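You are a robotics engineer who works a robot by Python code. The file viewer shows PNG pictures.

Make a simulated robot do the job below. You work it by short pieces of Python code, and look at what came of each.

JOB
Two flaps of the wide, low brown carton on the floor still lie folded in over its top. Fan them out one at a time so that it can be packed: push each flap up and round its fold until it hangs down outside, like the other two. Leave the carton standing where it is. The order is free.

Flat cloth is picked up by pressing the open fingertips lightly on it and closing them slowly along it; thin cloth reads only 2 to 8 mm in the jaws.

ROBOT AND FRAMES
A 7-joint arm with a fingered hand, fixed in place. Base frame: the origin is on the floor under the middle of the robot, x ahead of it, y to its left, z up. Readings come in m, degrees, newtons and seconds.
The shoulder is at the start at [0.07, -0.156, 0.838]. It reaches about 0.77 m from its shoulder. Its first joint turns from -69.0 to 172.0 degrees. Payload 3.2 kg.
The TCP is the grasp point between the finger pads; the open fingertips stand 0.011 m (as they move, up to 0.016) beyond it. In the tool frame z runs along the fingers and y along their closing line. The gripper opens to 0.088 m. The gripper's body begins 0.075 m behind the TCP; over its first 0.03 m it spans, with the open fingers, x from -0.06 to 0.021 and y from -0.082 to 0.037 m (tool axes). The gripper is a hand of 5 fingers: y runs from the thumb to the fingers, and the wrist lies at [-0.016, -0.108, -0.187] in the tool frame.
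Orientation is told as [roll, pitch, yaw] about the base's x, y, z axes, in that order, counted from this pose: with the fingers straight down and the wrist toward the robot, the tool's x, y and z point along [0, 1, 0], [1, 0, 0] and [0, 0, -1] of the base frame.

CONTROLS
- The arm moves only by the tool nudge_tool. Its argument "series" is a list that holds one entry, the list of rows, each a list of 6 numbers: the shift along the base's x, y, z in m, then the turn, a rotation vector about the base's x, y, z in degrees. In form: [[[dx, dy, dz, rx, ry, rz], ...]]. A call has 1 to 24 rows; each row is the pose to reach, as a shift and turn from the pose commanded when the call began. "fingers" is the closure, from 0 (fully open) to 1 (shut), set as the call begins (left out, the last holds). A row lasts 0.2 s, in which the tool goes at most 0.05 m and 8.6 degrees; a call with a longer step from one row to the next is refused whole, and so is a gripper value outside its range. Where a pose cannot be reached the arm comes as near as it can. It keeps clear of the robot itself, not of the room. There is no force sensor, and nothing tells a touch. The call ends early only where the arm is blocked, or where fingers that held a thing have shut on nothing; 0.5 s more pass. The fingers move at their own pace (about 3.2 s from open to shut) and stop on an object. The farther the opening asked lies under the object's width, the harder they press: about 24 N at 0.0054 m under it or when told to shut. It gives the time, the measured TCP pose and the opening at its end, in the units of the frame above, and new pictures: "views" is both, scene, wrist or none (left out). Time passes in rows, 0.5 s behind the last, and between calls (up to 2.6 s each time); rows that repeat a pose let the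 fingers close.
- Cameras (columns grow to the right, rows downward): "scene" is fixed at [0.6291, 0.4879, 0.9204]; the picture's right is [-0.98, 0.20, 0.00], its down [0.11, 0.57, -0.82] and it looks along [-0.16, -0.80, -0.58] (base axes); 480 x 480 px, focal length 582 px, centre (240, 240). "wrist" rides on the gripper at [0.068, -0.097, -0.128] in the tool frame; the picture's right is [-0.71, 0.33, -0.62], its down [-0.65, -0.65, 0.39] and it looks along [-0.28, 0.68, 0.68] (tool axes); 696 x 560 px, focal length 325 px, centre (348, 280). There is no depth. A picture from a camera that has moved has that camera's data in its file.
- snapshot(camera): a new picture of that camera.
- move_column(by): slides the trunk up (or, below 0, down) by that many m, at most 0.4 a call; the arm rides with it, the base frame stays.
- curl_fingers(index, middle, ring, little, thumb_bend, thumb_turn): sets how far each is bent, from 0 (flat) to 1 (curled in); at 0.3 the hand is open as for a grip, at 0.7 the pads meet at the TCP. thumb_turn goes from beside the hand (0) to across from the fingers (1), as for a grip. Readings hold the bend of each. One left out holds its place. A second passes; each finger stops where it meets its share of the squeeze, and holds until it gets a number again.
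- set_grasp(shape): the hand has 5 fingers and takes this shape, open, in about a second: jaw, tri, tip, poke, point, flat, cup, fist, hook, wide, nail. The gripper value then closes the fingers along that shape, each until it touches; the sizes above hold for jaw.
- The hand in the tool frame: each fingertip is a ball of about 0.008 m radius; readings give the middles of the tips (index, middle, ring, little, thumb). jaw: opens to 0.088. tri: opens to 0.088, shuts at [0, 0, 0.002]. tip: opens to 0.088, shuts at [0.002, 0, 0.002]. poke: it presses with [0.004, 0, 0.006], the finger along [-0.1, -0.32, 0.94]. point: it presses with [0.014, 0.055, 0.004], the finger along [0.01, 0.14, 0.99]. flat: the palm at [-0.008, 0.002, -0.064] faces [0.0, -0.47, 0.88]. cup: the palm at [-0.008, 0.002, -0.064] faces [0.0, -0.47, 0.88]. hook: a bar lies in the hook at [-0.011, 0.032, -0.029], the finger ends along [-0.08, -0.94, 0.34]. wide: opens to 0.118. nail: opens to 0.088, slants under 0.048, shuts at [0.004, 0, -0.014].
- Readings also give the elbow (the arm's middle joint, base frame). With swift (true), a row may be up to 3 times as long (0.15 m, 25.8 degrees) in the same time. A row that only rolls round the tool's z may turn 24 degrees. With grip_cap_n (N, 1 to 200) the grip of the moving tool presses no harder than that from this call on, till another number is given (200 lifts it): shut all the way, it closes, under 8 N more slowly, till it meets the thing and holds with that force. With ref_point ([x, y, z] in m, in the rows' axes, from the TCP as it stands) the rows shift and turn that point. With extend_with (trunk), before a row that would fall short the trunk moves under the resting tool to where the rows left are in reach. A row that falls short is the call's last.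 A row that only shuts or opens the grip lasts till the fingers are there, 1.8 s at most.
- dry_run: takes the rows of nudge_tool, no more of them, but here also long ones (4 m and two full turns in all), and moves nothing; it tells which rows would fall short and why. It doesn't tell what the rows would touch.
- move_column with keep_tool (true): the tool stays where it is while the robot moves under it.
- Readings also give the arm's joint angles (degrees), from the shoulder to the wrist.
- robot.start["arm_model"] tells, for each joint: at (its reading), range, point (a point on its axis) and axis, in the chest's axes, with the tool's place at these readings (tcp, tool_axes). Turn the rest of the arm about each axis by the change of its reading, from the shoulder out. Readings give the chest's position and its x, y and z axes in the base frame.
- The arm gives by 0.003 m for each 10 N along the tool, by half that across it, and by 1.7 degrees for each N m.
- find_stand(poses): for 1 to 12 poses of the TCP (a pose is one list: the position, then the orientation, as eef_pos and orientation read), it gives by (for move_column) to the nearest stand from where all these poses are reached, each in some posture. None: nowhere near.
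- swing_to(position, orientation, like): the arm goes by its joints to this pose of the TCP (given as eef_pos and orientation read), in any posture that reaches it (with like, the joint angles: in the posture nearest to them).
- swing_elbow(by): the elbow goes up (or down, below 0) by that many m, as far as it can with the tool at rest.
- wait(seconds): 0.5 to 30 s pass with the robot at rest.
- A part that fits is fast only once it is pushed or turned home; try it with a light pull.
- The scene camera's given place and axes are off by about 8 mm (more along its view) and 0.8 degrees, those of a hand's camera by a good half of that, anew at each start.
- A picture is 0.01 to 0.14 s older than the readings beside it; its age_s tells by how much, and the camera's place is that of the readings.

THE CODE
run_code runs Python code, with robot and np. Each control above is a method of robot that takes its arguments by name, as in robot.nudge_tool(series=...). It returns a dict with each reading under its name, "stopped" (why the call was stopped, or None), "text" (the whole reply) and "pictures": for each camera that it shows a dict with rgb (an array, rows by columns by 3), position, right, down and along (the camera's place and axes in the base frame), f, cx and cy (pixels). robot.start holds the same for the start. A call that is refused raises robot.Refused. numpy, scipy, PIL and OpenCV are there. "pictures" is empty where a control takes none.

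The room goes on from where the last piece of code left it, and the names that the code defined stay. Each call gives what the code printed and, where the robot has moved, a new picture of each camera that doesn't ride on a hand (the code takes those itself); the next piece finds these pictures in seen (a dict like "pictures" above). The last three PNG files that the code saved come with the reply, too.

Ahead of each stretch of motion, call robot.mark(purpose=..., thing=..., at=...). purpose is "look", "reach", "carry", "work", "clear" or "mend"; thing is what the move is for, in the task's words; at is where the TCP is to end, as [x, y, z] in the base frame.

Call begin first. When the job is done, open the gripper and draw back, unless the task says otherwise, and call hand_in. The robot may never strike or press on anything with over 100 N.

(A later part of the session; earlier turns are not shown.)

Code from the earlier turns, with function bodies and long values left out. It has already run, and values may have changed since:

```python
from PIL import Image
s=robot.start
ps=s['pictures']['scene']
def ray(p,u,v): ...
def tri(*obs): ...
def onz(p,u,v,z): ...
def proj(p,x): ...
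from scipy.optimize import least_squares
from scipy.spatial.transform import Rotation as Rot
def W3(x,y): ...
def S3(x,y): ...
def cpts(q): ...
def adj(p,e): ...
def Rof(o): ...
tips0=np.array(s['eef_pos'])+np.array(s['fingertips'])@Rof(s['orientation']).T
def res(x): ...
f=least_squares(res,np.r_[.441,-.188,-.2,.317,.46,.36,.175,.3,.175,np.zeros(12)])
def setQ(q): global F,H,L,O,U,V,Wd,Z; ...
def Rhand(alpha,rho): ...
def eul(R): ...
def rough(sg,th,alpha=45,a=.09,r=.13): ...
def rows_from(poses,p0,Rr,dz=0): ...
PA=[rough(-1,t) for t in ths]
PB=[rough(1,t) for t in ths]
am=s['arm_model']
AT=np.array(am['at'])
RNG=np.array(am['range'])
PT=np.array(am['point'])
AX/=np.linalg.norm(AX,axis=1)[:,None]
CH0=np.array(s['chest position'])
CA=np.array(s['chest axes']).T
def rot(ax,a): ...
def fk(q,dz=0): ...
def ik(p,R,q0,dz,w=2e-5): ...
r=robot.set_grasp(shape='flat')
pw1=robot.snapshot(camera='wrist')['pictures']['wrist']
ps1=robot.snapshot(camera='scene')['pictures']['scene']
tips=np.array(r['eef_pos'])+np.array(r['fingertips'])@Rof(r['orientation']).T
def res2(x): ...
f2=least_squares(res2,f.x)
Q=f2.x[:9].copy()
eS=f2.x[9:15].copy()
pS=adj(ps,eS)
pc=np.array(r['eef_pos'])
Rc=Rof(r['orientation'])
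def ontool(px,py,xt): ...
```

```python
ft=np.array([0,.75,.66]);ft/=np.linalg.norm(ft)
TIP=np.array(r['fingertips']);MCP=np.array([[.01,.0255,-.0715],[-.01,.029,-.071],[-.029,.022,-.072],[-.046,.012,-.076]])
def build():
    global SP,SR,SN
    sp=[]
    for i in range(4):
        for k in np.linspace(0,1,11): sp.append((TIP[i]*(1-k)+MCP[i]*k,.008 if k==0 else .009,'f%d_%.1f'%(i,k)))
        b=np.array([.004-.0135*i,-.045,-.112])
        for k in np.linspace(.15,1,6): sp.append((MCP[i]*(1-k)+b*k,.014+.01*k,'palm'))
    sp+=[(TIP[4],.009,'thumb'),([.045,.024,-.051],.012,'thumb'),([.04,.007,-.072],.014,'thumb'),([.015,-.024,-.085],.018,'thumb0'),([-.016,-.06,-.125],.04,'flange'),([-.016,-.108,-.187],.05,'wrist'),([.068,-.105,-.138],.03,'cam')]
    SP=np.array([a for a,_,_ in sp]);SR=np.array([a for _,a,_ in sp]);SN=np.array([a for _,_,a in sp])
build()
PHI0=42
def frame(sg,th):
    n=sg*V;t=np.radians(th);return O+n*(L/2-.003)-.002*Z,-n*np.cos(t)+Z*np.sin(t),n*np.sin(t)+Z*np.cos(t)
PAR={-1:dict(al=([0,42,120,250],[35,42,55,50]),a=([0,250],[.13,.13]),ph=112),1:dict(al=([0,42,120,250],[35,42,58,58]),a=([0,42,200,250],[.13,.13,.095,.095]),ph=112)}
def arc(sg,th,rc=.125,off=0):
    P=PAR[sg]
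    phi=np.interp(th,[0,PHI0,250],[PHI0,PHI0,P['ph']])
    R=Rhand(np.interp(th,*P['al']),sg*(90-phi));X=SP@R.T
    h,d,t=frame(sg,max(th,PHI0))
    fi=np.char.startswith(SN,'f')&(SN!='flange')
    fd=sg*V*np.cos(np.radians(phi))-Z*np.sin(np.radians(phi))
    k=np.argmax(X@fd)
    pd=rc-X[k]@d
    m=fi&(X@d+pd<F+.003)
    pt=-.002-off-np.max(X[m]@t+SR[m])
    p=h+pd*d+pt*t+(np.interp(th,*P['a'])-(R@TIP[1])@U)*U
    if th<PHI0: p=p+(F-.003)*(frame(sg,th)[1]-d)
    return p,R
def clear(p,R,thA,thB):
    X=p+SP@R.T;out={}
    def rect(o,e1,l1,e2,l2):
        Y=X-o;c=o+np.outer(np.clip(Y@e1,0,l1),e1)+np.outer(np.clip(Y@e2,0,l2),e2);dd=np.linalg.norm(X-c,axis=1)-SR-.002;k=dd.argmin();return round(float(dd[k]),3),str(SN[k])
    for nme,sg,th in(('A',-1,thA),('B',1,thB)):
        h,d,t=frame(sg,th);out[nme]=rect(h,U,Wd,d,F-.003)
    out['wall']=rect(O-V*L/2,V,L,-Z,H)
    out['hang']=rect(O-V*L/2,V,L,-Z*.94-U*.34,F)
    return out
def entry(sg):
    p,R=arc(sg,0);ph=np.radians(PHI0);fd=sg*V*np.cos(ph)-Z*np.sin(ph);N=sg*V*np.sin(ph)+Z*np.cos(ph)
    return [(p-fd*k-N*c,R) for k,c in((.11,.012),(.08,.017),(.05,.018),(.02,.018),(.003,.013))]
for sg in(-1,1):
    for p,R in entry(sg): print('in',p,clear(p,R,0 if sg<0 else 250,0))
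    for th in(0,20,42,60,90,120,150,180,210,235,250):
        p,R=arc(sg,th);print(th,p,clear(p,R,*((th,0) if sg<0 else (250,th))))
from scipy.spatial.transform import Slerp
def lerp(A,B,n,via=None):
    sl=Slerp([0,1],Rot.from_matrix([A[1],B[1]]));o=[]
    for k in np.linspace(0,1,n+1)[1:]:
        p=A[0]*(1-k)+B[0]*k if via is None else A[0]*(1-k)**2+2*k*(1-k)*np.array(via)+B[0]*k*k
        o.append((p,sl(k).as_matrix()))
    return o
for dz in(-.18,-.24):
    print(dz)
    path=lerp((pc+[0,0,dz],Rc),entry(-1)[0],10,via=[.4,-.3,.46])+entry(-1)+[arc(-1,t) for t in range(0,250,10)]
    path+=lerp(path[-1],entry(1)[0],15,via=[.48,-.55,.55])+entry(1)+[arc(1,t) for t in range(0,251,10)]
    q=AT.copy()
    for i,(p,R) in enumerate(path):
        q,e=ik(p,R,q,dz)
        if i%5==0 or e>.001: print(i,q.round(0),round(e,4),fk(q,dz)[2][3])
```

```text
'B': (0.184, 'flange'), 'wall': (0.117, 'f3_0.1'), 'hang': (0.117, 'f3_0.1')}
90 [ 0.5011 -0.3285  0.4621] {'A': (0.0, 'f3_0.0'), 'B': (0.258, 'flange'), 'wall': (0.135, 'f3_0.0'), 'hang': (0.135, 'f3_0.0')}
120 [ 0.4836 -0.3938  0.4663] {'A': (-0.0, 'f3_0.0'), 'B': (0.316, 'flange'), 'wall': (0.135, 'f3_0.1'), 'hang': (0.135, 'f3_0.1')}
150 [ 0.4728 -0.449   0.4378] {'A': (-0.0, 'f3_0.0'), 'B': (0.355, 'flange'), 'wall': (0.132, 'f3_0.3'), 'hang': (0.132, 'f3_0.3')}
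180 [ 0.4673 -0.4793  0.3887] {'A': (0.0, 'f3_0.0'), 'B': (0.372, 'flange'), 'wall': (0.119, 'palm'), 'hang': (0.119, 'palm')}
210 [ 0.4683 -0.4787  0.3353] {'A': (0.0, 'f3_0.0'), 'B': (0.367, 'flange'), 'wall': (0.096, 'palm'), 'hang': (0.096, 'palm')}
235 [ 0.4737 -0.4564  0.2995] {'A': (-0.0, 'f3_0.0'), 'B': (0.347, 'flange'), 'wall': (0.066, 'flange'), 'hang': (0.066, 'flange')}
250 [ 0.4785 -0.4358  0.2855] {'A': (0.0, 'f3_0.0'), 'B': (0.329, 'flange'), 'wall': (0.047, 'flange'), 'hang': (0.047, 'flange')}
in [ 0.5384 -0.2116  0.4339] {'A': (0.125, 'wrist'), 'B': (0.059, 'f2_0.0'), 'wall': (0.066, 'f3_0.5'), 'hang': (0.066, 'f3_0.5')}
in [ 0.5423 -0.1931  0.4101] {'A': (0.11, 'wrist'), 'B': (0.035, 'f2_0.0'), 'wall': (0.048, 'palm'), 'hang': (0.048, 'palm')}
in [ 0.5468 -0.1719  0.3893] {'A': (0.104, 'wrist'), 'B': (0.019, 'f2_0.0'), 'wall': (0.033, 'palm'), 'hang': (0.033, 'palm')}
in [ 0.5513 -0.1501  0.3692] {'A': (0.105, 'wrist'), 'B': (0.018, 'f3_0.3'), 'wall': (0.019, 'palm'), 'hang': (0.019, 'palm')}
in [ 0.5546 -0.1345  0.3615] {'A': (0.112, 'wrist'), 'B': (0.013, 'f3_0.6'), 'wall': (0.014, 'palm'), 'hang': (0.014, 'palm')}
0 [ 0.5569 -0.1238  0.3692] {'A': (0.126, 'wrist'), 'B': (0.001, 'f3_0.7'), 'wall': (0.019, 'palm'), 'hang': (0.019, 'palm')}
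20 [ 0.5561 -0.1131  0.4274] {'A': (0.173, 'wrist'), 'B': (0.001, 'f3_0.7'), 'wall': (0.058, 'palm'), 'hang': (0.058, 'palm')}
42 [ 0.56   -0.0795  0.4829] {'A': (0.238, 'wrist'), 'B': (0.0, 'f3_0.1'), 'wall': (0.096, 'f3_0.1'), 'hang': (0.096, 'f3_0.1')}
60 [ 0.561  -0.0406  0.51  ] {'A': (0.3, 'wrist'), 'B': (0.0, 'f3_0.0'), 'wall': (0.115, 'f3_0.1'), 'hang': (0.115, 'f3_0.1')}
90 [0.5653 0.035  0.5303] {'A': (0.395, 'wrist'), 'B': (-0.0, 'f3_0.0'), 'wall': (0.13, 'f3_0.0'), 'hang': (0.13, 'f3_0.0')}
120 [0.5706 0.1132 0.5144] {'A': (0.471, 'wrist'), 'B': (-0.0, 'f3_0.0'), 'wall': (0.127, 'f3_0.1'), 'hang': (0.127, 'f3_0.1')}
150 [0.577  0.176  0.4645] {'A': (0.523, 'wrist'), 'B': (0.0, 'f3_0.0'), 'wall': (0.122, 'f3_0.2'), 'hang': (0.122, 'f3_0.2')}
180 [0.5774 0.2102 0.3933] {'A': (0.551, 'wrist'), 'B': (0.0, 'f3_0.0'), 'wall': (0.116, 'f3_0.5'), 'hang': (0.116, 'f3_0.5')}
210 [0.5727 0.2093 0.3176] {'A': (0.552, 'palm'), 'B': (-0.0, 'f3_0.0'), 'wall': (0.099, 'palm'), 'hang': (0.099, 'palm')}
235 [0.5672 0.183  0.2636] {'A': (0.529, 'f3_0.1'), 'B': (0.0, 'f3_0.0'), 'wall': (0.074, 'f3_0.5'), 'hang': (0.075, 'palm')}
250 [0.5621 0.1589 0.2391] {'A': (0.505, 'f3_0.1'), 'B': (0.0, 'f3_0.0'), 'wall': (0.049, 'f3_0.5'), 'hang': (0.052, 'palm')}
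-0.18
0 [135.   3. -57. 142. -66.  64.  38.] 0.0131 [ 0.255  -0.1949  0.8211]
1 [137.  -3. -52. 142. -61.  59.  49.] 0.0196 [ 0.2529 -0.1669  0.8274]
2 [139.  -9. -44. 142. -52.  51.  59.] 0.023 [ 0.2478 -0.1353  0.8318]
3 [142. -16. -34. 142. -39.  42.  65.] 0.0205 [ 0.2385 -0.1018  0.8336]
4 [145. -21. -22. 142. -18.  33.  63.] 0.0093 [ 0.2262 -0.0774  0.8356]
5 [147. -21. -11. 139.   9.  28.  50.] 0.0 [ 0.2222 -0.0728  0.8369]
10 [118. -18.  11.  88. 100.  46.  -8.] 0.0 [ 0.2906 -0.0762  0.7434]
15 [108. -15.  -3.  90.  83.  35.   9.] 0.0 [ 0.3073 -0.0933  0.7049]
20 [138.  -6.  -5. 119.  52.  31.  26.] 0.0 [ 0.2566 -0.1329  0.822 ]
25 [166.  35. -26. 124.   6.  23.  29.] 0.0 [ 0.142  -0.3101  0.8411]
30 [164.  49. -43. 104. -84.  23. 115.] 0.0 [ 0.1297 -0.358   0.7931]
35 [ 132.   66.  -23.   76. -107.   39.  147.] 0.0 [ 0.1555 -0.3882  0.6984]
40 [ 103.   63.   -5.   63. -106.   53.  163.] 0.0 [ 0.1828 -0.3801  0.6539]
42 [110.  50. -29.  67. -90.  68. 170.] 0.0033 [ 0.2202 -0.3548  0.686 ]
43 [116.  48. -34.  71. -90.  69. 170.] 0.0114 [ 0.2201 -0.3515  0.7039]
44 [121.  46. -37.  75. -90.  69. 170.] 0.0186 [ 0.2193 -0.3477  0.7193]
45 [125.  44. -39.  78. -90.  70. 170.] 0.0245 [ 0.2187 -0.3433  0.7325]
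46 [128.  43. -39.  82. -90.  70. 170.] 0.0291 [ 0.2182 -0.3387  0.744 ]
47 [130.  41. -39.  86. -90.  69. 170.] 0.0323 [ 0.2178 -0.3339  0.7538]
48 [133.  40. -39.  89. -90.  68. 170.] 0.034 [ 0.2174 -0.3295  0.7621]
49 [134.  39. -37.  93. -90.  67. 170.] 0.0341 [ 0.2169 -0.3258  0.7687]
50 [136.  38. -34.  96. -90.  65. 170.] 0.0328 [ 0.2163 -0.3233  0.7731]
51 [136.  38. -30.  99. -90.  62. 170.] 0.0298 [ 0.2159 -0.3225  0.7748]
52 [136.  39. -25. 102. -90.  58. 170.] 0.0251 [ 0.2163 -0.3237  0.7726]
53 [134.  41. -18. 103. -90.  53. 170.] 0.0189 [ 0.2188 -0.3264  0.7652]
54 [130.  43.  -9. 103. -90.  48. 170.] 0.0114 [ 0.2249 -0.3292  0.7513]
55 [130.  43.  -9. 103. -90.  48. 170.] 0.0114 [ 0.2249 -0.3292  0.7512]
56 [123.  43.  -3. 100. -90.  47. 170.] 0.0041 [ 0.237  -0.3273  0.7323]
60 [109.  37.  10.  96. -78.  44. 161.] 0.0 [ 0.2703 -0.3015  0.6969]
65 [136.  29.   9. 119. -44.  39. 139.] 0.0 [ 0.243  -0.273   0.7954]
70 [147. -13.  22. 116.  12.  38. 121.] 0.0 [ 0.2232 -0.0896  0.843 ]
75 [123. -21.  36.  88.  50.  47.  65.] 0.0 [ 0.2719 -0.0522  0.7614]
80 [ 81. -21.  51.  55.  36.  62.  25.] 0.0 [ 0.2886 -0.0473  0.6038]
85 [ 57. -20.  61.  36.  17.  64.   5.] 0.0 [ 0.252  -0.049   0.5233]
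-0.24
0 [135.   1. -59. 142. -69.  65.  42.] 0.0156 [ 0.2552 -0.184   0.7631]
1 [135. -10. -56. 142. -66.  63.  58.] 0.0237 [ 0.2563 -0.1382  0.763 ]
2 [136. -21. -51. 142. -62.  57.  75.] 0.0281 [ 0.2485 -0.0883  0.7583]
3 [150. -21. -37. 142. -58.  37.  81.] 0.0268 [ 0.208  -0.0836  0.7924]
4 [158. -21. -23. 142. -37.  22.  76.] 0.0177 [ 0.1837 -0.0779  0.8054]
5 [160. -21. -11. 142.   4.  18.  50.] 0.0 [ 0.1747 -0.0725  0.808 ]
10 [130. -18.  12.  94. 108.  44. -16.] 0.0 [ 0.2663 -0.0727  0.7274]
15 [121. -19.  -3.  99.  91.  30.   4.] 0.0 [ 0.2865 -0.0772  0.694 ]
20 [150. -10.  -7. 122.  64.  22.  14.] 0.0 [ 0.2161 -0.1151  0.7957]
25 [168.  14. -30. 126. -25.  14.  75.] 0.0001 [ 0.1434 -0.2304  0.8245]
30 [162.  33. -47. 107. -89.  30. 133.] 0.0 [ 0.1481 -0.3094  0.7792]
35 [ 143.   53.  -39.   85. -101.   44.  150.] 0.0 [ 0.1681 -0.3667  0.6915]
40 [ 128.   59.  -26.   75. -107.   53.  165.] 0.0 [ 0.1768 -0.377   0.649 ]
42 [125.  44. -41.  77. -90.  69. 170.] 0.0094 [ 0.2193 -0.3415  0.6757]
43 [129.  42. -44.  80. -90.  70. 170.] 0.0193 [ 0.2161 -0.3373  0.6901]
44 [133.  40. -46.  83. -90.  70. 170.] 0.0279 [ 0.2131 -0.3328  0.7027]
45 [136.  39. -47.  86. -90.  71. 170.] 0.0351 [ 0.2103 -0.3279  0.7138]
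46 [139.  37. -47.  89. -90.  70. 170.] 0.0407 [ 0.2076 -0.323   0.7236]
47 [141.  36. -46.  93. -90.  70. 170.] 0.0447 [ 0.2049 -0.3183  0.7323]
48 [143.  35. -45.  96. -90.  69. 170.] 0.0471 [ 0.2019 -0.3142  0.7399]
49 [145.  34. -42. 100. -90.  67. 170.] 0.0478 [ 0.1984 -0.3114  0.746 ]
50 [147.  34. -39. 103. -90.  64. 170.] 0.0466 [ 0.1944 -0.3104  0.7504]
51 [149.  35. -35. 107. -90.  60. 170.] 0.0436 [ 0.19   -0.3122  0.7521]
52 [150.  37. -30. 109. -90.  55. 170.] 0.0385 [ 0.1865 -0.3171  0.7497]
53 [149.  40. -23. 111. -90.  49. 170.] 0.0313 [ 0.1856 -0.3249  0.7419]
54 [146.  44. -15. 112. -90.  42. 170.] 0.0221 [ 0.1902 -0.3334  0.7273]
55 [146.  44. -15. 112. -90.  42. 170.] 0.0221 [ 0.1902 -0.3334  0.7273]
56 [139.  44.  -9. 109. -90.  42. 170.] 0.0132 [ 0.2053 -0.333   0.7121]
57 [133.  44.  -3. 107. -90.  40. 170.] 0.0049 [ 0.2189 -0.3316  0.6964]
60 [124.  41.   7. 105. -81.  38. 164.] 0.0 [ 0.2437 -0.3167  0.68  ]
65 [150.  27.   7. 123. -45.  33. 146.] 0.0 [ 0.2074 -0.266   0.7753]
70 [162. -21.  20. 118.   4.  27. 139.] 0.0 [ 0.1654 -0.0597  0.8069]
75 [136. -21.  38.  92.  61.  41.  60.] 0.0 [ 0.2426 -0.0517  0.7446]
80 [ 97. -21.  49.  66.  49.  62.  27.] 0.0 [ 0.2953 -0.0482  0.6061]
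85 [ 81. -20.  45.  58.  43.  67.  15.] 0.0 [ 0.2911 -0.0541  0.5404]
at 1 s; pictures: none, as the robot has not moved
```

```python
from scipy.interpolate import PchipInterpolator as PC
def Rpd(psi,beta,gam):
    # palm down; gam>0 raises the thumb side
    xt=np.array([1,0,0.]);pt=np.cross(xt,ft)
    B=np.c_[V,U,-Z]@np.c_[xt,ft,pt].T
    return rot(Z,np.radians(psi))@rot(V,np.radians(beta))@rot(U,np.radians(gam))@B
def galign(psi,beta): return -np.degrees(np.arctan(np.sin(np.radians(beta))/np.tan(np.radians(psi))))
KEY={-1:[(0,-60,38,galign(-60,38),.125),(42,-60,36,galign(-60,36),.125),(110,-38,34,8,.125),(180,-8,42,5,.12),(250,22,48,20,.115)],
      1:[(0,70,41,galign(70,41),.14),(42,68,38,galign(68,38),.14),(110,48,33,-8,.125),(180,15,38,-8,.10),(250,-15,40,-25,.09)]}
FI=np.char.startswith(SN,'f')&(SN!='flange')
def arc(sg,th,rc=.125,off=0):
    K=np.array(KEY[sg],float);psi,beta,gam,a=PC(K[:,0],K[:,1:])(np.clip(th,0,250))
    R=Rpd(psi,beta,gam);X=SP@R.T
    h,d,t=frame(sg,max(th,PHI0))
    T=TIP[:4]@R.T;w=np.exp((T@t)/.008);w/=w.sum()
    pd=rc-w@(T@d)
    m=(FI|(SN=='thumb'))&(X@d+pd<F+.003)
    pt=-.002-off-np.max(X[m]@t+SR[m])
    p=h+pd*d+pt*t+(a-T[1]@U)*U
    if th<PHI0: p=p+(F-.003)*(frame(sg,th)[1]-d)
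    return p,R
def clear(p,R,thA,thB):
    X=p+SP@R.T;out=''
    def rect(o,e1,l1,e2,l2,m=None):
        Y=X-o;c=o+np.outer(np.clip(Y@e1,0,l1),e1)+np.outer(np.clip(Y@e2,0,l2),e2);dd=np.linalg.norm(X-c,axis=1)-SR-.002
        if m is not None: dd=np.where(m,dd,9)
        k=dd.argmin();return '%.3f %s(r%.3f)'%(dd[k],SN[k],Y[k]@e2) if dd[k]<.06 else '-'
    for nme,sg,th in(('A',-1,thA),('B',1,thB)):
        h,d,t=frame(sg,th);out+=' %s: %s | %s;'%(nme,rect(h,U,Wd,d,F-.003,FI),rect(h,U,Wd,d,F-.003,~FI))
    return out+' wall '+rect(O-V*L/2,V,L,-Z,H)+' hang '+rect(O-V*L/2,V,L,-Z*.94-U*.34,F)
for sg in(-1,1):
    for p,R in entry(sg): print('in',p.round(3),clear(p,R,0 if sg<0 else 250,0))
    for th in(0,20,42,60,90,120,150,180,210,235,250):
        p,R=arc(sg,th);print(th,p.round(3),clear(p,R,*((th,0) if sg<0 else (250,th))))
for dz in(-.21,):
    path=lerp((pc+[0,0,dz],Rc),entry(-1)[0],10,via=[.42,-.33,.42])+entry(-1)+[arc(-1,t) for t in range(10,251,10)]
    path+=lerp(path[-1],entry(1)[0],15,via=[.48,-.55,.55])+entry(1)+[arc(1,t) for t in range(10,251,10)]
    q=AT.copy()
    for i,(p,R) in enumerate(path):
        q,e=ik(p,R,q,dz)
        if i%5==4 or e>.001: print(i,q.round(0),round(e,4),fk(q,dz)[2][3])
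```

```text
in [ 0.565 -0.116  0.326]  A: 0.053 f2_0.0(r0.232) | -; B: 0.033 f3_0.2(r0.201) | 0.044 thumb(r0.159); wall - hang -
in [ 0.561 -0.135  0.302]  A: 0.032 f1_0.0(r0.212) | -; B: 0.028 f3_0.7(r0.196) | 0.021 thumb(r0.178); wall 0.052 palm(r-0.046) hang 0.052 palm(r-0.060)
in [ 0.556 -0.156  0.282]  A: 0.023 f1_0.1(r0.196) | -; B: 0.029 f3_1.0(r0.204) | 0.014 thumb(r0.187); wall 0.038 palm(r-0.037) hang 0.038 palm(r-0.050)
in [ 0.552 -0.178  0.261]  A: 0.020 f0_0.3(r0.193) | 0.042 palm(r0.230); B: 0.043 f0_1.0(r0.222) | 0.005 thumb0(r0.174); wall 0.025 palm(r-0.035) hang 0.025 palm(r-0.045)
in [ 0.548 -0.193  0.254]  A: 0.014 f1_0.7(r0.188) | 0.026 palm(r0.213); B: 0.057 f0_1.0(r0.238) | 0.005 flange(r0.167); wall 0.020 palm(r-0.027) hang 0.020 palm(r-0.038)
0 [ 0.546 -0.204  0.261]  A: 0.001 f1_0.7(r0.177) | 0.016 palm(r0.203); B: - | 0.013 flange(r0.178); wall 0.025 palm(r-0.035) hang 0.025 palm(r-0.045)
20 [ 0.544 -0.215  0.319]  A: 0.001 f1_0.7(r0.173) | 0.016 palm(r0.203); B: - | -; wall - hang -
42 [ 0.536 -0.248  0.374]  A: 0.000 f0_0.1(r0.141) | 0.016 palm(r0.199); B: - | -; wall - hang -
60 [ 0.525 -0.275  0.404]  A: 0.000 f2_0.0(r0.118) | 0.027 palm(r0.197); B: - | -; wall - hang -
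90 [ 0.491 -0.33   0.422]  A: 0.000 f3_0.0(r0.130) | 0.045 palm(r0.174); B: - | -; wall - hang -
120 [ 0.46  -0.393  0.408]  A: 0.000 f3_0.0(r0.132) | 0.052 palm(r0.148); B: - | -; wall - hang -
150 [ 0.431 -0.45   0.373]  A: 0.000 f2_0.0(r0.123) | 0.052 palm(r0.137); B: - | -; wall - hang -
180 [ 0.408 -0.499  0.32 ]  A: 0.000 f1_0.0(r0.118) | 0.029 thumb(r0.055); B: - | -; wall - hang -
210 [ 0.398 -0.516  0.257]  A: -0.000 f0_0.0(r0.111) | 0.002 thumb(r0.071); B: - | -; wall - hang -
235 [ 0.397 -0.504  0.22 ]  A: 0.008 f0_0.0(r0.119) | -0.000 thumb(r0.081); B: - | -; wall - hang -
250 [ 0.4   -0.488  0.203]  A: 0.013 f0_0.0(r0.121) | -0.000 thumb(r0.085); B: - | -; wall 0.053 thumb(r0.043) hang -
in [ 0.531 -0.289  0.321]  A: - | -; B: 0.050 f1_0.0(r0.229) | -; wall - hang -
in [ 0.535 -0.27   0.297]  A: - | -; B: 0.030 f0_0.0(r0.210) | -; wall 0.056 thumb(r-0.016) hang 0.056 thumb(r-0.038)
in [ 0.539 -0.249  0.276]  A: - | -; B: 0.020 f0_0.1(r0.193) | 0.043 thumb(r0.223); wall 0.046 cam(r-0.077) hang 0.046 cam(r-0.075)
in [ 0.544 -0.227  0.256]  A: - | -; B: 0.019 f0_0.5(r0.192) | 0.035 thumb(r0.214); wall 0.026 cam(r-0.057) hang 0.026 cam(r-0.056)
in [ 0.547 -0.212  0.249]  A: - | -; B: 0.014 f1_0.7(r0.187) | 0.024 palm(r0.212); wall 0.018 cam(r-0.050) hang 0.018 cam(r-0.049)
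0 [ 0.549 -0.201  0.256]  A: - | -; B: 0.001 f1_0.8(r0.181) | 0.014 thumb(r0.187); wall 0.026 cam(r-0.057) hang 0.026 cam(r-0.056)
20 [ 0.551 -0.19   0.314]  A: - | -; B: 0.001 f1_0.8(r0.179) | 0.015 thumb(r0.177); wall - hang -
42 [ 0.557 -0.156  0.369]  A: - | -; B: -0.000 f0_0.1(r0.124) | 0.014 thumb(r0.165); wall - hang -
60 [ 0.555 -0.13   0.398]  A: - | -; B: 0.000 f0_0.0(r0.124) | 0.022 thumb(r0.145); wall - hang -
90 [ 0.546 -0.061  0.418]  A: - | -; B: -0.000 f0_0.0(r0.126) | 0.020 thumb(r0.133); wall - hang -
120 [0.539 0.015 0.406]  A: - | -; B: -0.000 f0_0.0(r0.128) | 0.010 thumb(r0.129); wall - hang -
150 [0.528 0.084 0.369]  A: - | -; B: -0.000 f0_0.0(r0.133) | 0.004 thumb(r0.142); wall - hang -
180 [0.521 0.139 0.313]  A: - | -; B: 0.000 f1_0.0(r0.127) | 0.015 thumb(r0.166); wall - hang -
210 [0.518 0.164 0.243]  A: - | -; B: -0.000 f2_0.0(r0.125) | 0.040 palm(r0.082); wall - hang -
235 [0.51  0.148 0.191]  A: - | -; B: -0.000 f3_0.0(r0.112) | 0.034 palm(r0.086); wall - hang -
250 [0.505 0.126 0.168]  A: - | -; B: 0.000 f3_0.0(r0.117) | 0.031 palm(r0.084); wall 0.055 palm(r0.064) hang 0.058 palm(r0.053)
0 [136.   3. -56. 142. -65.  62.  39.] 0.0099 [ 0.2539 -0.1919  0.793 ]
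1 [139.  -4. -50. 142. -58.  54.  49.] 0.0131 [ 0.2485 -0.163   0.8022]
2 [142. -10. -41. 142. -48.  44.  58.] 0.0123 [ 0.2398 -0.1331  0.8092]
3 [144. -18. -32. 142. -34.  35.  64.] 0.0052 [ 0.232  -0.0961  0.8077]
4 [146. -21. -22. 139. -16.  25.  63.] 0.0 [ 0.2232 -0.0775  0.8082]
9 [118. -14.  13.  79. 118.  54. -27.] 0.0 [ 0.2945 -0.0925  0.7169]
14 [109. -10.   2.  82. 109.  41. -19.] 0.0 [ 0.3099 -0.1111  0.6817]
19 [137.  -2.  -0. 102. 109.  40. -31.] 0.0 [ 0.2595 -0.1469  0.7901]
24 [152.   7. -17. 120.  72.  22. -33.] 0.0 [ 0.2094 -0.1935  0.8315]
29 [163.  41. -36. 112.  24.  11. -43.] 0.0 [ 0.1422 -0.3336  0.7886]
34 [156.  70. -33.  82.   4. -14. -61.] 0.0 [ 0.1202 -0.3955  0.6826]
39 [ 95.  70.  17.  57.  16. -35. -74.] 0.0 [ 0.1644 -0.3878  0.6085]
44 [138.  66.  -7.  58.  -2. -53. -76.] 0.0 [ 0.1564 -0.385   0.6821]
49 [139.  60.   1.  63.  -5. -57. -89.] 0.0 [ 0.1731 -0.3722  0.7017]
54 [ 118.   52.   19.   74.   -3.  -41. -108.] 0.0 [ 0.2236 -0.3476  0.6781]
59 [ 101.   43.   29.   70.    3.  -30. -110.] 0.0 [ 0.2634 -0.3152  0.6384]
64 [129.  38.  19.  90.   3. -26. -93.] 0.0 [ 0.2429 -0.303   0.7335]
69 [138.  23.  21. 106.  17.  -2. -72.] 0.0 [ 0.2452 -0.243   0.7834]
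74 [137. -19.  23.  99.  56.  14. -57.] 0.0 [ 0.2475 -0.0656  0.778 ]
79 [ 96. -21.  42.  63.  73.  54. -81.] 0.0 [ 0.2964 -0.0502  0.6301]
82 [  55.  -21.   88.   35.   20.   72. -102.] 0.0015 [ 0.252  -0.0416  0.4997]
83 [  52.  -21.   90.   33.   17.   72. -103.] 0.0064 [ 0.2462 -0.0416  0.4918]
84 [  51.  -21.   90.   31.   16.   73. -103.] 0.0088 [ 0.2429 -0.0416  0.4875]
at 1 s; pictures: none, as the robot has not moved
```

```python
KEY={-1:[(0,-62,47,galign(-62,47),.125),(38,-55,32,galign(-55,32),.13),(110,-35,20,12,.135),(180,-8,25,18,.135),(250,14,30,45,.13)],
      1:[(0,70,47,galign(70,47),.135),(38,65,35,galign(65,35),.135),(110,50,22,-3,.125),(180,20,27,-3,.105),(250,-8,32,-22,.095)]}
def fdir(R):
    fd=R@ft;fd=fd-U*(fd@U);return fd/np.linalg.norm(fd)
def arc(sg,th,rc=.128,off=0):
    K=np.array(KEY[sg],float);psi,beta,gam,a=PC(K[:,0],K[:,1:])(np.clip(th,0,250))
    R=Rpd(psi,beta,gam);X=SP@R.T
    fd=fdir(R);phi=np.degrees(np.arctan2(-fd[2],sg*fd@V))
    h,d0,_=frame(sg,th);E=h+(F-.003)*d0
    _,d,t=frame(sg,max(th,phi))
    T=TIP[:4]@R.T;w=np.exp((T@t)/.01)*[1,1,1,.5];w/=w.sum()
    pd=rc-(F-.003)-w@(T@d)
    m=(FI|(SN=='thumb'))&(X@d+pd<.006)
    pt=-.002-off-np.max(X[m]@t+SR[m])
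    return E+pd*d+pt*t+(a-T[1]@U)*U,R
def entry(sg):
    p,R=arc(sg,0);fd=fdir(R);N=sg*np.cross(U,fd)
    return [(p-fd*k-N*c,R) for k,c in((.11,.004),(.08,.012),(.05,.015),(.02,.015),(.003,.011))]
for sg in(-1,1):
    for p,R in entry(sg): print('in',p.round(3),clear(p,R,0 if sg<0 else 250,0))
    for th in(0,20,42,60,90,120,150,180,210,235,250):
        p,R=arc(sg,th);print(th,p.round(3),clear(p,R,*((th,0) if sg<0 else (250,th))))
for dz in(-.21,):
    path=lerp((pc+[0,0,dz],Rc),entry(-1)[0],10,via=[.42,-.33,.42])+entry(-1)+[arc(-1,t) for t in range(10,251,10)]
    path+=lerp(path[-1],entry(1)[0],15,via=[.48,-.55,.55])+entry(1)+[arc(1,t) for t in range(10,251,10)]
    q=AT.copy()
    for i,(p,R) in enumerate(path):
        q,e=ik(p,R,q,dz)
        if i%5==4 or e>.001: print(i,q.round(0),round(e,4),fk(q,dz)[2][3])
key=[(pc+[.15,0,-.21],Rc),entry(-1)[0]]+[arc(-1,t) for t in(0,40,80,120,160,200,250)]+[arc(-1,170,rc=.2),entry(1)[0]]+[arc(1,t) for t in(0,40,80,120,160,200,230,250)]
for dz in(.17,.21,.25): print(dz,robot.dry_run(series=[rows_from(key,pc,Rc,dz)])['text'])
```

```text
in [ 0.567 -0.123  0.356]  A: 0.053 f1_0.0(r0.223) | -; B: 0.053 f2_0.1(r0.221) | -; wall - hang -
in [ 0.565 -0.136  0.328]  A: 0.031 f1_0.0(r0.210) | -; B: 0.045 f3_0.4(r0.213) | 0.042 thumb(r0.188); wall - hang -
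in [ 0.561 -0.152  0.303]  A: 0.020 f1_0.1(r0.198) | -; B: 0.042 f3_0.8(r0.213) | 0.031 thumb(r0.194); wall 0.057 f3_0.5(r-0.014) hang 0.057 f3_0.5(r-0.036)
in [ 0.557 -0.171  0.28 ]  A: 0.016 f0_0.2(r0.191) | 0.046 thumb(r0.227); B: 0.046 f3_1.0(r0.224) | 0.027 thumb0(r0.179); wall 0.045 palm(r-0.030) hang 0.045 palm(r-0.048)
in [ 0.555 -0.185  0.269]  A: 0.012 f1_0.6(r0.187) | 0.029 palm(r0.214); B: 0.057 f3_1.0(r0.238) | 0.023 thumb0(r0.193); wall 0.040 palm(r-0.027) hang 0.040 palm(r-0.044)
0 [ 0.552 -0.195  0.274]  A: 0.000 f1_0.7(r0.181) | 0.022 thumb(r0.203); B: - | 0.032 thumb0(r0.203); wall 0.042 palm(r-0.032) hang 0.042 palm(r-0.049)
20 [ 0.547 -0.212  0.323]  A: 0.000 f1_0.7(r0.176) | 0.018 palm(r0.206); B: - | -; wall - hang -
42 [ 0.535 -0.248  0.373]  A: -0.000 f0_0.1(r0.147) | 0.016 palm(r0.197); B: - | -; wall - hang -
60 [ 0.524 -0.276  0.397]  A: 0.000 f2_0.0(r0.121) | 0.029 palm(r0.187); B: - | -; wall - hang -
90 [ 0.501 -0.335  0.413]  A: 0.000 f3_0.0(r0.129) | 0.047 palm(r0.158); B: - | -; wall - hang -
120 [ 0.477 -0.399  0.402]  A: -0.000 f3_0.0(r0.132) | 0.046 palm(r0.133); B: - | -; wall - hang -
150 [ 0.454 -0.452  0.364]  A: -0.000 f3_0.0(r0.139) | 0.036 palm(r0.125); B: - | -; wall - hang -
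180 [ 0.437 -0.488  0.305]  A: 0.000 f2_0.0(r0.134) | 0.030 palm(r0.131); B: - | -; wall - hang -
210 [ 0.43  -0.492  0.243]  A: 0.000 f1_0.0(r0.127) | 0.003 thumb(r0.061); B: - | -; wall 0.058 cam(r-0.051) hang 0.058 cam(r-0.025)
235 [ 0.429 -0.472  0.209]  A: 0.010 f0_0.0(r0.113) | 0.000 thumb(r0.071); B: - | -; wall 0.051 cam(r-0.027) hang 0.051 cam(r-0.003)
250 [ 0.431 -0.452  0.194]  A: 0.015 f0_0.0(r0.117) | -0.000 thumb(r0.076); B: - | -; wall 0.044 cam(r-0.018) hang 0.044 cam(r0.004)
in [ 0.528 -0.285  0.348]  A: - | -; B: 0.052 f1_0.0(r0.223) | -; wall - hang -
in [ 0.531 -0.271  0.32 ]  A: - | -; B: 0.030 f1_0.0(r0.210) | -; wall 0.060 thumb(r-0.035) hang 0.060 thumb(r-0.055)
in [ 0.534 -0.254  0.295]  A: - | -; B: 0.017 f0_0.0(r0.192) | 0.045 thumb(r0.226); wall 0.051 thumb(r-0.011) hang 0.051 thumb(r-0.032)
in [ 0.538 -0.235  0.273]  A: - | -; B: 0.016 f0_0.4(r0.191) | 0.032 thumb(r0.206); wall 0.048 thumb(r-0.012) hang 0.048 thumb(r-0.032)
in [ 0.541 -0.221  0.263]  A: - | -; B: 0.011 f0_0.6(r0.186) | 0.025 thumb(r0.204); wall 0.042 cam(r-0.074) hang 0.042 cam(r-0.072)
0 [ 0.543 -0.211  0.268]  A: - | -; B: 0.000 f1_0.7(r0.181) | 0.014 thumb(r0.194); wall 0.047 cam(r-0.079) hang 0.047 cam(r-0.076)
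20 [ 0.544 -0.193  0.318]  A: - | -; B: 0.000 f1_0.7(r0.176) | 0.014 thumb(r0.181); wall 0.057 thumb(r-0.036) hang 0.057 thumb(r-0.055)
42 [ 0.548 -0.156  0.368]  A: - | -; B: -0.000 f0_0.1(r0.129) | 0.016 thumb(r0.165); wall - hang -
60 [ 0.547 -0.126  0.392]  A: - | -; B: 0.000 f0_0.0(r0.126) | 0.022 thumb(r0.142); wall - hang -
90 [ 0.545 -0.053  0.407]  A: - | -; B: -0.000 f0_0.0(r0.130) | 0.018 thumb(r0.130); wall - hang -
120 [0.545 0.023 0.395]  A: - | -; B: 0.000 f0_0.0(r0.132) | 0.008 thumb(r0.127); wall - hang -
150 [0.538 0.091 0.356]  A: - | -; B: 0.001 f0_0.0(r0.138) | -0.000 thumb(r0.141); wall - hang -
180 [0.532 0.144 0.297]  A: - | -; B: 0.000 f1_0.0(r0.134) | 0.009 thumb(r0.168); wall - hang -
210 [0.528 0.163 0.23 ]  A: - | -; B: 0.000 f3_0.0(r0.100) | 0.023 palm(r0.084); wall - hang -
235 [0.519 0.143 0.182]  A: - | -; B: 0.000 f3_0.0(r0.111) | 0.023 palm(r0.090); wall - hang -
250 [0.511 0.119 0.161]  A: - | -; B: 0.000 f3_0.0(r0.116) | 0.023 palm(r0.089); wall 0.048 palm(r0.072) hang 0.049 palm(r0.065)
0 [136.   2. -56. 142. -65.  61.  40.] 0.0087 [ 0.2536 -0.1892  0.7939]
1 [139.  -5. -50. 142. -60.  52.  53.] 0.0101 [ 0.2465 -0.1584  0.8044]
2 [143. -11. -42. 142. -52.  42.  63.] 0.0074 [ 0.2348 -0.1295  0.8132]
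4 [148. -19. -24. 137. -34.  20.  80.] 0.0 [ 0.2171 -0.0855  0.8164]
9 [127. -18.   3.  82. -36. -45. 137.] 0.0 [ 0.2766 -0.08    0.7455]
14 [114. -16.  -6.  82. -41. -31. 142.] 0.0 [ 0.3014 -0.0922  0.6971]
19 [135. -21. -10. 108. -72. -26. 159.] 0.0 [ 0.254  -0.0722  0.774 ]
24 [ 148.   17.  -12.  123. -139.  -45.  170.] 0.0 [ 0.219  -0.2358  0.8118]
27 [ 168.   55.  -27.  121. -162.  -43.  142.] 0.0058 [ 0.1224 -0.3671  0.7519]
28 [ 168.   55.  -29.  117. -162.  -36.  140.] 0.0176 [ 0.1214 -0.3685  0.75  ]
29 [ 168.   58.  -31.  111. -162.  -28.  135.] 0.0273 [ 0.1186 -0.3748  0.7396]
30 [ 168.   62.  -33.  104. -162.  -19.  129.] 0.0338 [ 0.1144 -0.384   0.7219]
31 [ 168.   68.  -34.   97. -162.  -10.  122.] 0.0362 [ 0.1089 -0.3937  0.6974]
32 [ 168.   75.  -34.   88. -162.   -1.  115.] 0.0346 [ 0.1028 -0.4012  0.6691]
34 [ 161.   82.  -37.   82. -104.   18.   53.] 0.0 [ 0.0976 -0.4052  0.6377]
37 [ 168.  100.  -33.   67. -162.   23.  101.] 0.0034 [ 0.0811 -0.3988  0.5647]
38 [ 168.  102.  -33.   66. -162.   24.  102.] 0.0107 [ 0.0794 -0.3967  0.5567]
39 [ 168.  104.  -33.   67. -162.   25.  104.] 0.0169 [ 0.078  -0.3948  0.5505]
40 [ 168.   95.  -34.   70. -162.   29.  105.] 0.0161 [ 0.0852 -0.4031  0.5861]
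44 [ 135.   65.  -14.   59. -152.   54.   99.] 0.0 [ 0.1587 -0.3856  0.6759]
49 [ 138.   53.  -11.   63. -162.   59.   85.] 0.0 [ 0.1878 -0.358   0.7179]
54 [ 129.   35.   -2.   79. -162.   41.   64.] 0.0 [ 0.2462 -0.3008  0.7311]
59 [ 111.   31.   10.   74. -157.   31.   62.] 0.0 [ 0.2821 -0.2794  0.6782]
64 [ 133.   38.   13.   97. -152.   20.   65.] 0.0 [ 0.2348 -0.3061  0.7418]
69 [ 120.   46.   40.  109. -147.   -9.   71.] 0.0 [ 0.2407 -0.3244  0.7004]
74 [  98.   23.   59.  102. -154.  -47.   94.] 0.0 [ 0.3078 -0.2322  0.6465]
79 [  78.   -8.   61.   68. -148.  -64.  103.] 0.0 [ 0.3049 -0.0993  0.5625]
84 [  52.  -21.   75.   31. -162.  -69.   85.] 0.0012 [ 0.2413 -0.0424  0.4849]
0.17 would fall short: row 2, 17, 18, 19 (row 2: the arm would meet the robot's body; short by 0.131 m and 43.0 degrees; no clear posture reaches the last pose from here; with extend_with the robot looks for a place from which the rows are in reach)
fingertips at the last pose, as now bent (base frame): [[0.589, 0.13, 0.358], [0.592, 0.106, 0.358], [0.581, 0.087, 0.367], [0.56, 0.071, 0.387], [0.55, 0.172, 0.358]]
0.21 would fall short: row 2, 19 (row 2: the arm would meet the robot's body; short by 0.133 m and 44.0 degrees; no clear posture reaches the last pose from here; it does with the tool turned by [15.0, -1.0, 2.0] degrees about the base axes; with extend_with the robot looks for a place from which the rows are in reach)
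fingertips at the last pose, as now bent (base frame): [[0.589, 0.13, 0.398], [0.592, 0.106, 0.398], [0.581, 0.087, 0.407], [0.56, 0.071, 0.427], [0.55, 0.172, 0.398]]
0.25 would fall short: row 2 (row 2: the arm would meet the robot's body; short by 0.15 m and 49.0 degrees; the last pose is in reach with the trunk moved by -0.45 m; with extend_with the robot looks for a place from which the rows are in reach)
fingertips at the last pose, as now bent (base frame): [[0.589, 0.13, 0.438], [0.592, 0.106, 0.438], [0.581, 0.087, 0.447], [0.56, 0.071, 0.467], [0.55, 0.172, 0.438]]
at 1 s; pictures: scene
```

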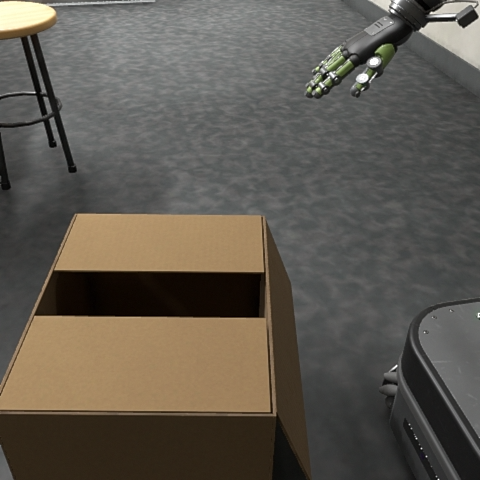

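```python
KEY[-1][3]=(180,-12,27,15,.135);KEY[-1][4]=(250,12,34,55,.13)
key=[(pc+[.1,0,-.21],Rc),entry(1)[0]]+[arc(1,t) for t in(0,40,80,120,160,200,230,250)]+[arc(1,170,rc=.16),entry(-1)[0]]+[arc(-1,t) for t in(0,40,80,120,160,200,230,250)]
for dz in(.21,.24,.27): print(dz,robot.dry_run(series=[rows_from(key,pc,Rc,dz)])['text'].split('\n')[0])
for dz in(-.24,):
    path=lerp((pc+[0,0,dz],Rc),entry(1)[0],10)+entry(1)+[arc(1,t) for t in range(10,251,10)]
    path+=lerp(path[-1],entry(-1)[0],15,via=[.53,.2,.42])+entry(-1)+[arc(-1,t) for t in range(10,251,10)]
    q=AT.copy()
    for i,(p,R) in enumerate(path):
        q,e=ik(p,R,q,dz)
        if i%3==0 or e>.001: print(i,q.round(0),round(e,4),fk(q,dz)[2][3])
for p,R in path[:10]: print(p,clear(p,R,0,0))
for th in(150,180,210,235,250):
    p,R=arc(-1,th);print(th,p.round(3),clear(p,R,th,250))
```

```text
0.21 would fall short: row 7, 10 (row 7: the arm would meet the robot's body; short by 0.058 m and 10.0 degrees; another posture of the arm reaches the last pose; with extend_with the robot looks for a place from which the rows are in reach)
0.24 would fall short: row 7 (row 7: the arm would meet the robot's body; short by 0.083 m and 14.0 degrees; another posture of the arm reaches the last pose; with extend_with the robot looks for a place from which the rows are in reach)
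0.27 would fall short: row 7, 19, 20 (row 7: the arm would meet the robot's body; short by 0.081 m and 14.0 degrees; another posture of the arm reaches the last pose; with extend_with the robot looks for a place from which the rows are in reach)
0 [133.   4. -57. 141. -70.  66.  27.] 0.0 [ 0.2603 -0.1971  0.7544]
3 [131.  -4. -49. 127. -77.  64.  31.] 0.0 [ 0.2697 -0.1624  0.7477]
6 [126.  -7. -46. 108. -86.  66.  35.] 0.0 [ 0.2843 -0.1484  0.726 ]
9 [116.  -5. -45.  80. -96.  71.  41.] 0.0 [ 0.303  -0.1561  0.6882]
12 [110.  -6. -41.  79. -92.  65.  39.] 0.0 [ 0.311  -0.1473  0.6639]
15 [113. -11. -36.  83. -87.  62.  39.] 0.0 [ 0.3073 -0.1268  0.6706]
18 [126. -16. -32.  95. -81.  64.  40.] 0.0 [ 0.2813 -0.1039  0.7202]
21 [135. -21. -25. 104. -72.  62.  45.] 0.0 [ 0.255  -0.0803  0.7471]
24 [143. -21.  -9. 110. -59.  48.  46.] 0.0 [ 0.2319 -0.0717  0.7678]
27 [144. -21.   9. 110. -31.  30.  28.] 0.0 [ 0.2268 -0.0636  0.7682]
30 [133. -21.  25. 100.  35.  27. -29.] 0.0 [ 0.2532 -0.0567  0.7349]
33 [110. -21.  35.  80.  58.  46. -57.] 0.0 [ 0.2907 -0.0527  0.6525]
36 [ 85. -21.  45.  59.  53.  62. -73.] 0.0 [ 0.2923 -0.0493  0.5559]
39 [ 69. -21.  51.  44.  47.  70. -85.] 0.0 [ 0.2733 -0.0474  0.5004]
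42 [ 80. -20.  62.  51.  54.  84. -76.] 0.0 [ 0.2894 -0.0485  0.5444]
45 [ 87. -15.  70.  57.  58.  93. -65.] 0.0 [ 0.3026 -0.067   0.5752]
48 [ 91.  -4.  76.  66.  62.  99. -53.] 0.0 [ 0.3162 -0.1117  0.5948]
51 [ 92.  12.  79.  77.  64. 101. -41.] 0.0 [ 0.3191 -0.1812  0.6013]
54 [ 91.  31.  80.  84.  64.  96. -33.] 0.0 [ 0.2976 -0.2608  0.5954]
57 [ 86.  35.  76.  85.  60.  90. -32.] 0.0 [ 0.2888 -0.2765  0.5761]
60 [ 87.  43.  73.  91.  54.  89. -33.] 0.0 [ 0.2708 -0.3051  0.5791]
63 [ 97.  53.  70. 106.  47.  95. -40.] 0.0 [ 0.2398 -0.3404  0.6068]
66 [103.  68.  66. 117.  37.  93. -54.] 0.0 [ 0.187  -0.3774  0.6126]
69 [105.  88.  64. 125.  25.  80. -72.] 0.0 [ 0.1052 -0.4044  0.5937]
72 [103. 106.  65. 123.  23.  57. -87.] 0.0 [ 0.031  -0.4029  0.5758]
75 [  97.  112.   65.  112.   33.   33. -104.] 0.0 [ 0.0047 -0.3973  0.5764]
78 [  82.  105.   67.   96.   55.    9. -123.] 0.0 [ 0.0301 -0.4036  0.5914]
80 [ 129.  113.   30.   87.   90.   18. -170.] 0.0055 [ 0.0195 -0.3905  0.5237]
81 [ 137.  117.   25.   86.   90.   22. -170.] 0.0128 [ 0.0203 -0.3839  0.5048]
82 [ 144.  121.   22.   84.   90.   27. -170.] 0.0178 [ 0.0215 -0.3749  0.4846]
83 [ 151.  126.   21.   82.   90.   34. -170.] 0.0197 [ 0.0249 -0.3636  0.4637]
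84 [ 156.  131.   22.   79.   90.   40. -170.] 0.0183 [ 0.0312 -0.3508  0.4439]
[ 0.2795 -0.3363  0.3265]  A: 0.031 f1_0.0(r0.060) | -; B: - | -; wall 0.030 f1_0.0(r-0.017) hang 0.030 f1_0.0(r-0.003)
[ 0.3071 -0.3305  0.3289]  A: 0.015 f1_0.0(r0.081) | -; B: - | -; wall 0.013 f1_0.0(r-0.019) hang 0.013 f1_0.0(r-0.013)
[ 0.3347 -0.3248  0.3312]  A: 0.013 f1_0.0(r0.102) | -; B: - | -; wall 0.012 f1_0.0(r-0.021) hang 0.012 f1_0.0(r-0.022)
[ 0.3623 -0.319   0.3336]  A: 0.015 f1_0.0(r0.122) | 0.053 thumb(r0.138); B: - | -; wall 0.022 f0_0.0(r-0.029) hang 0.022 f0_0.0(r-0.032)
[ 0.3899 -0.3133  0.3359]  A: 0.016 f1_0.0(r0.142) | 0.043 thumb(r0.150); B: - | -; wall 0.033 f0_0.0(r-0.031) hang 0.033 f0_0.0(r-0.039)
[ 0.4175 -0.3076  0.3383]  A: 0.018 f1_0.0(r0.161) | 0.037 thumb(r0.160); B: - | -; wall 0.035 thumb(r-0.046) hang 0.035 thumb(r-0.040)
[ 0.445  -0.3018  0.3406]  A: 0.020 f1_0.0(r0.179) | 0.038 thumb(r0.170); B: - | -; wall 0.037 thumb(r-0.047) hang 0.037 thumb(r-0.048)
[ 0.4726 -0.2961  0.3429]  A: 0.029 f2_0.0(r0.181) | 0.039 thumb(r0.179); B: - | -; wall 0.045 thumb(r-0.048) hang 0.045 thumb(r-0.055)
[ 0.5002 -0.2904  0.3453]  A: 0.039 f2_0.0(r0.199) | 0.042 thumb(r0.186); B: - | -; wall 0.058 thumb(r-0.049) hang 0.058 thumb(r-0.062)
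[ 0.5278 -0.2846  0.3476]  A: 0.051 f2_0.1(r0.212) | 0.045 thumb(r0.193); B: 0.052 f1_0.0(r0.223) | -; wall - hang -
150 [ 0.455 -0.453  0.363]  A: -0.000 f3_0.0(r0.139) | 0.038 palm(r0.123); B: - | -; wall - hang -
180 [ 0.438 -0.488  0.305]  A: 0.000 f2_0.0(r0.136) | 0.028 thumb(r0.051); B: - | -; wall - hang -
210 [ 0.432 -0.488  0.246]  A: 0.000 f1_0.0(r0.128) | 0.003 thumb(r0.059); B: - | -; wall 0.052 cam(r-0.059) hang 0.052 cam(r-0.037)
235 [ 0.435 -0.461  0.217]  A: 0.008 f0_0.0(r0.110) | -0.000 thumb(r0.064); B: - | -; wall 0.042 cam(r-0.045) hang 0.042 cam(r-0.025)
250 [ 0.44  -0.437  0.208]  A: 0.012 f0_0.0(r0.113) | -0.000 thumb(r0.066); B: - | -; wall 0.035 cam(r-0.042) hang 0.035 cam(r-0.025)
at 1 s; pictures: scene
```

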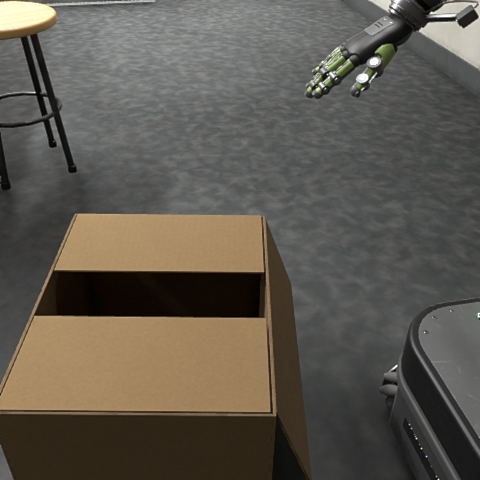

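```python
dz=-.24
pathB=entry(1)+[arc(1,t) for t in range(10,251,10)]
def ikj3(p,R,j3,q0,dz):
    def r_(q):
        a,b,_=fk(q,dz);return np.r_[a-p,.2*Rot.from_matrix(b@R.T).as_rotvec(),1e-3*(q[2]-j3)]
    o=least_squares(r_,q0,bounds=(RNG[:,0]+2,RNG[:,1]-2),x_scale=30);return o.x,np.linalg.norm(o.fun)
cands={}
for j3 in(-10,10,30,50):
  for b,q0 in enumerate(([110,40,j3,75,-150,45,70],[110,40,j3,75,10,-45,-100])):
    q,e=ikj3(*pathB[0],j3,np.array(q0,float),dz);cands[j3,b]=q.copy();qs=[];es=[]
    for p,R in pathB:
        q,e=ik(p,R,q,dz);qs.append(q);es.append(e)
    qs=np.array(qs);print(j3,b,'maxerr',round(max(es),4),'maxstep',np.abs(np.diff(qs,axis=0)).max(0).round(0))
    for i in(0,8,14,19,24,29): print('   ',qs[i].round(0),fk(qs[i],dz)[2][3].round(2))
```

```text
-10 0 maxerr 0.0 maxstep [ 8.  7. 11.  7.  6. 10.  7.]
    [ 133.   27.  -10.   80. -150.   46.   60.] [ 0.25 -0.28  0.73]
    [ 137.   29.    4.   95. -140.   28.   59.] [ 0.24 -0.28  0.74]
    [ 128.   45.   36.  110. -133.   -7.   62.] [ 0.23 -0.32  0.7 ]
    [ 103.   24.   59.  105. -148.  -47.   92.] [ 0.3  -0.24  0.64]
    [  84.   -7.   61.   73. -143.  -66.  103.] [ 0.31 -0.1   0.56]
    [  67.  -20.   55.   44. -138.  -72.   93.] [ 0.27 -0.05  0.49]
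-10 1 maxerr 0.0 maxstep [ 8.  7. 11.  7.  6. 10.  7.]
    [ 133.   28.  -10.   80.   30.  -46. -120.] [ 0.25 -0.28  0.73]
    [ 137.   29.    4.   95.   40.  -28. -121.] [ 0.24 -0.28  0.74]
    [ 128.   45.   36.  110.   47.    7. -118.] [ 0.23 -0.32  0.7 ]
    [103.  24.  59. 105.  32.  47. -88.] [ 0.3  -0.24  0.64]
    [ 84.  -7.  61.  73.  37.  66. -77.] [ 0.31 -0.1   0.56]
    [ 67. -20.  55.  44.  42.  72. -87.] [ 0.27 -0.05  0.49]
10 0 maxerr 0.0 maxstep [6. 7. 8. 7. 3. 8. 5.]
    [ 134.   34.   -4.   80. -162.   44.   66.] [ 0.24 -0.3   0.72]
    [ 136.   35.    8.   95. -153.   25.   67.] [ 0.23 -0.29  0.73]
    [ 130.   43.   33.  110. -144.   -6.   75.] [ 0.23 -0.31  0.7 ]
    [ 108.   21.   54.  105. -148.  -45.   97.] [ 0.3  -0.22  0.66]
    [  87.   -9.   56.   73. -140.  -64.  106.] [ 0.31 -0.1   0.57]
    [  69.  -21.   51.   44. -133.  -70.   95.] [ 0.27 -0.05  0.5 ]
10 1 maxerr 0.0 maxstep [7. 7. 4. 7. 6. 7. 5.]
    [133.  47.  10.  80.  -9. -43. -98.] [ 0.22 -0.33  0.69]
    [133.  45.  18.  95.  -2. -23. -92.] [ 0.22 -0.33  0.7 ]
    [132.  40.  30. 110.  11.   5. -77.] [ 0.23 -0.31  0.71]
    [120.  11.  42. 105.  32.  38. -66.] [ 0.3  -0.18  0.7 ]
    [ 97. -16.  44.  73.  52.  57. -66.] [ 0.3  -0.07  0.6 ]
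    [ 69. -21.  51.  44.  47.  70. -85.] [ 0.27 -0.05  0.5 ]
30 0 maxerr 0.0 maxstep [6. 7. 8. 7. 3. 8. 5.]
    [ 134.   34.   -4.   80. -162.   44.   66.] [ 0.24 -0.3   0.72]
    [ 136.   35.    8.   95. -153.   25.   67.] [ 0.23 -0.29  0.73]
    [ 130.   43.   33.  110. -144.   -6.   75.] [ 0.23 -0.31  0.7 ]
    [ 108.   21.   54.  105. -148.  -45.   97.] [ 0.3  -0.22  0.66]
    [  87.   -9.   56.   73. -140.  -64.  106.] [ 0.31 -0.1   0.57]
    [  69.  -21.   51.   44. -133.  -70.   95.] [ 0.27 -0.05  0.5 ]
30 1 maxerr 0.0 maxstep [ 9.  9.  3.  7. 12.  7.  7.]
    [125.  59.  30.  80. -35. -47. -83.] [ 0.2  -0.36  0.66]
    [126.  55.  32.  95. -31. -26. -71.] [ 0.21 -0.35  0.67]
    [134.  37.  27. 110. -17.   5. -47.] [ 0.24 -0.3   0.72]
    [132.  -6.  29. 105.  26.  29. -39.] [ 0.27 -0.12  0.74]
    [101. -21.  38.  73.  58.  52. -63.] [ 0.3  -0.05  0.62]
    [ 69. -21.  51.  44.  47.  70. -85.] [ 0.27 -0.05  0.5 ]
50 0 maxerr 0.0 maxstep [6. 7. 8. 7. 3. 8. 5.]
    [ 134.   34.   -4.   80. -162.   44.   66.] [ 0.24 -0.3   0.72]
    [ 136.   35.    8.   95. -153.   25.   67.] [ 0.23 -0.29  0.73]
    [ 130.   43.   33.  110. -144.   -6.   75.] [ 0.23 -0.31  0.7 ]
    [ 108.   21.   54.  105. -148.  -45.   97.] [ 0.3  -0.22  0.66]
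    [  87.   -9.   56.   73. -140.  -64.  106.] [ 0.31 -0.1   0.57]
    [  69.  -21.   51.   44. -133.  -70.   95.] [ 0.27 -0.05  0.5 ]
50 1 maxerr 0.0 maxstep [ 9. 11.  8.  7. 21. 10. 18.]
    [113.  66.  50.  80. -50. -52. -76.] [ 0.19 -0.38  0.63]
    [114.  62.  49.  95. -51. -31. -59.] [ 0.2  -0.37  0.64]
    [136.  33.  24. 110. -43.   7. -18.] [ 0.24 -0.28  0.73]
    [139. -20.  21. 105.  14.  24. -11.] [ 0.24 -0.06  0.75]
    [101. -21.  38.  73.  58.  52. -63.] [ 0.3  -0.05  0.62]
    [ 69. -21.  51.  44.  47.  70. -85.] [ 0.27 -0.05  0.5 ]
at 1 s; pictures: none, as the robot has not moved
```

```python
qn=np.array(r['joint angles'])
for k in((10,1),(-10,0)):
    print(k)
    for a in np.linspace(0,1,7):
        p,R,J=fk(qn+(cands[k]-qn)*a,0);print(p.round(3),eul(R).round(0),J[3].round(2))
```

```text
(10, 1)
[ 0.251 -0.343  0.564] [ 0. -0. -0.] [ 0.26 -0.21  0.99]
[ 0.287 -0.382  0.519] [-14.   7.  11.] [ 0.26 -0.24  0.98]
[ 0.334 -0.399  0.489] [-23.  15.  19.] [ 0.25 -0.26  0.97]
[ 0.384 -0.393  0.477] [-24.  22.  27.] [ 0.25 -0.28  0.97]
[ 0.434 -0.366  0.485] [-19.  25.  38.] [ 0.24 -0.3   0.96]
[ 0.483 -0.325  0.52 ] [-12.  20.  53.] [ 0.23 -0.32  0.95]
[ 0.528 -0.285  0.588] [-10.   7.  68.] [ 0.22 -0.33  0.93]
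(-10, 0)
[ 0.251 -0.343  0.564] [ 0. -0. -0.] [ 0.26 -0.21  0.99]
[ 0.286 -0.309  0.546] [ 8.  2. 15.] [ 0.26 -0.23  0.99]
[ 0.319 -0.284  0.536] [12.  1. 30.] [ 0.26 -0.24  0.98]
[ 0.356 -0.269  0.532] [12.  1. 44.] [ 0.26 -0.25  0.98]
[ 0.403 -0.265  0.537] [ 8.  2. 55.] [ 0.25 -0.26  0.97]
[ 0.461 -0.27   0.554] [ 0.  4. 64.] [ 0.25 -0.27  0.97]
[ 0.528 -0.285  0.588] [-10.   7.  68.] [ 0.25 -0.28  0.97]
at 1 s; pictures: none, as the robot has not moved
```

```python
fl=lambda a:[float(x) for x in a]
pH,RH=entry(1)[0]
robot.mark(purpose='reach',thing='left flap of the carton',at=fl(entry(1)[-1][0]))
try:
    r=robot.swing_to(position=fl(pH+[0,0,.24]),orientation=fl(eul(RH)),like=fl(cands[10,1]));print(r['text'])
    pw2=robot.snapshot(camera='wrist')['pictures']['wrist'];Image.fromarray(pw2['rgb']).save('w2.png')
except robot.Refused as e: print('refused',e)
```

```text
time: 4.4
eef_pos: [0.5278, -0.2848, 0.5865]
orientation: [-10.1, 6.5, 67.9]
grip_width: 0.0834
shape: flat
bend: [0.01, 0.0, 0.02, 0.0, 0.86, 0.0]
fingertips: [[0.0123, 0.081, -0.0236], [-0.0108, 0.0905, -0.0198], [-0.0342, 0.0786, -0.0194], [-0.0567, 0.0634, -0.0348], [0.0366, 0.0444, -0.0418]]
joint angles: [132.7, 47.4, 10.7, 80.2, -10.5, -43.1, -96.9]
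elbow: [0.2166, -0.3361, 0.9346]
trunk travel left (down, up): [-0.463, 0.377]
chest position: [0.0008, -0.0025, 0.8367]
chest axes: [[1.0, 0.0, -0.0008], [0.0, 1.0, 0.0017], [0.0008, -0.0017, 1.0]]
at 4 s; pictures: scene, w2.png
```

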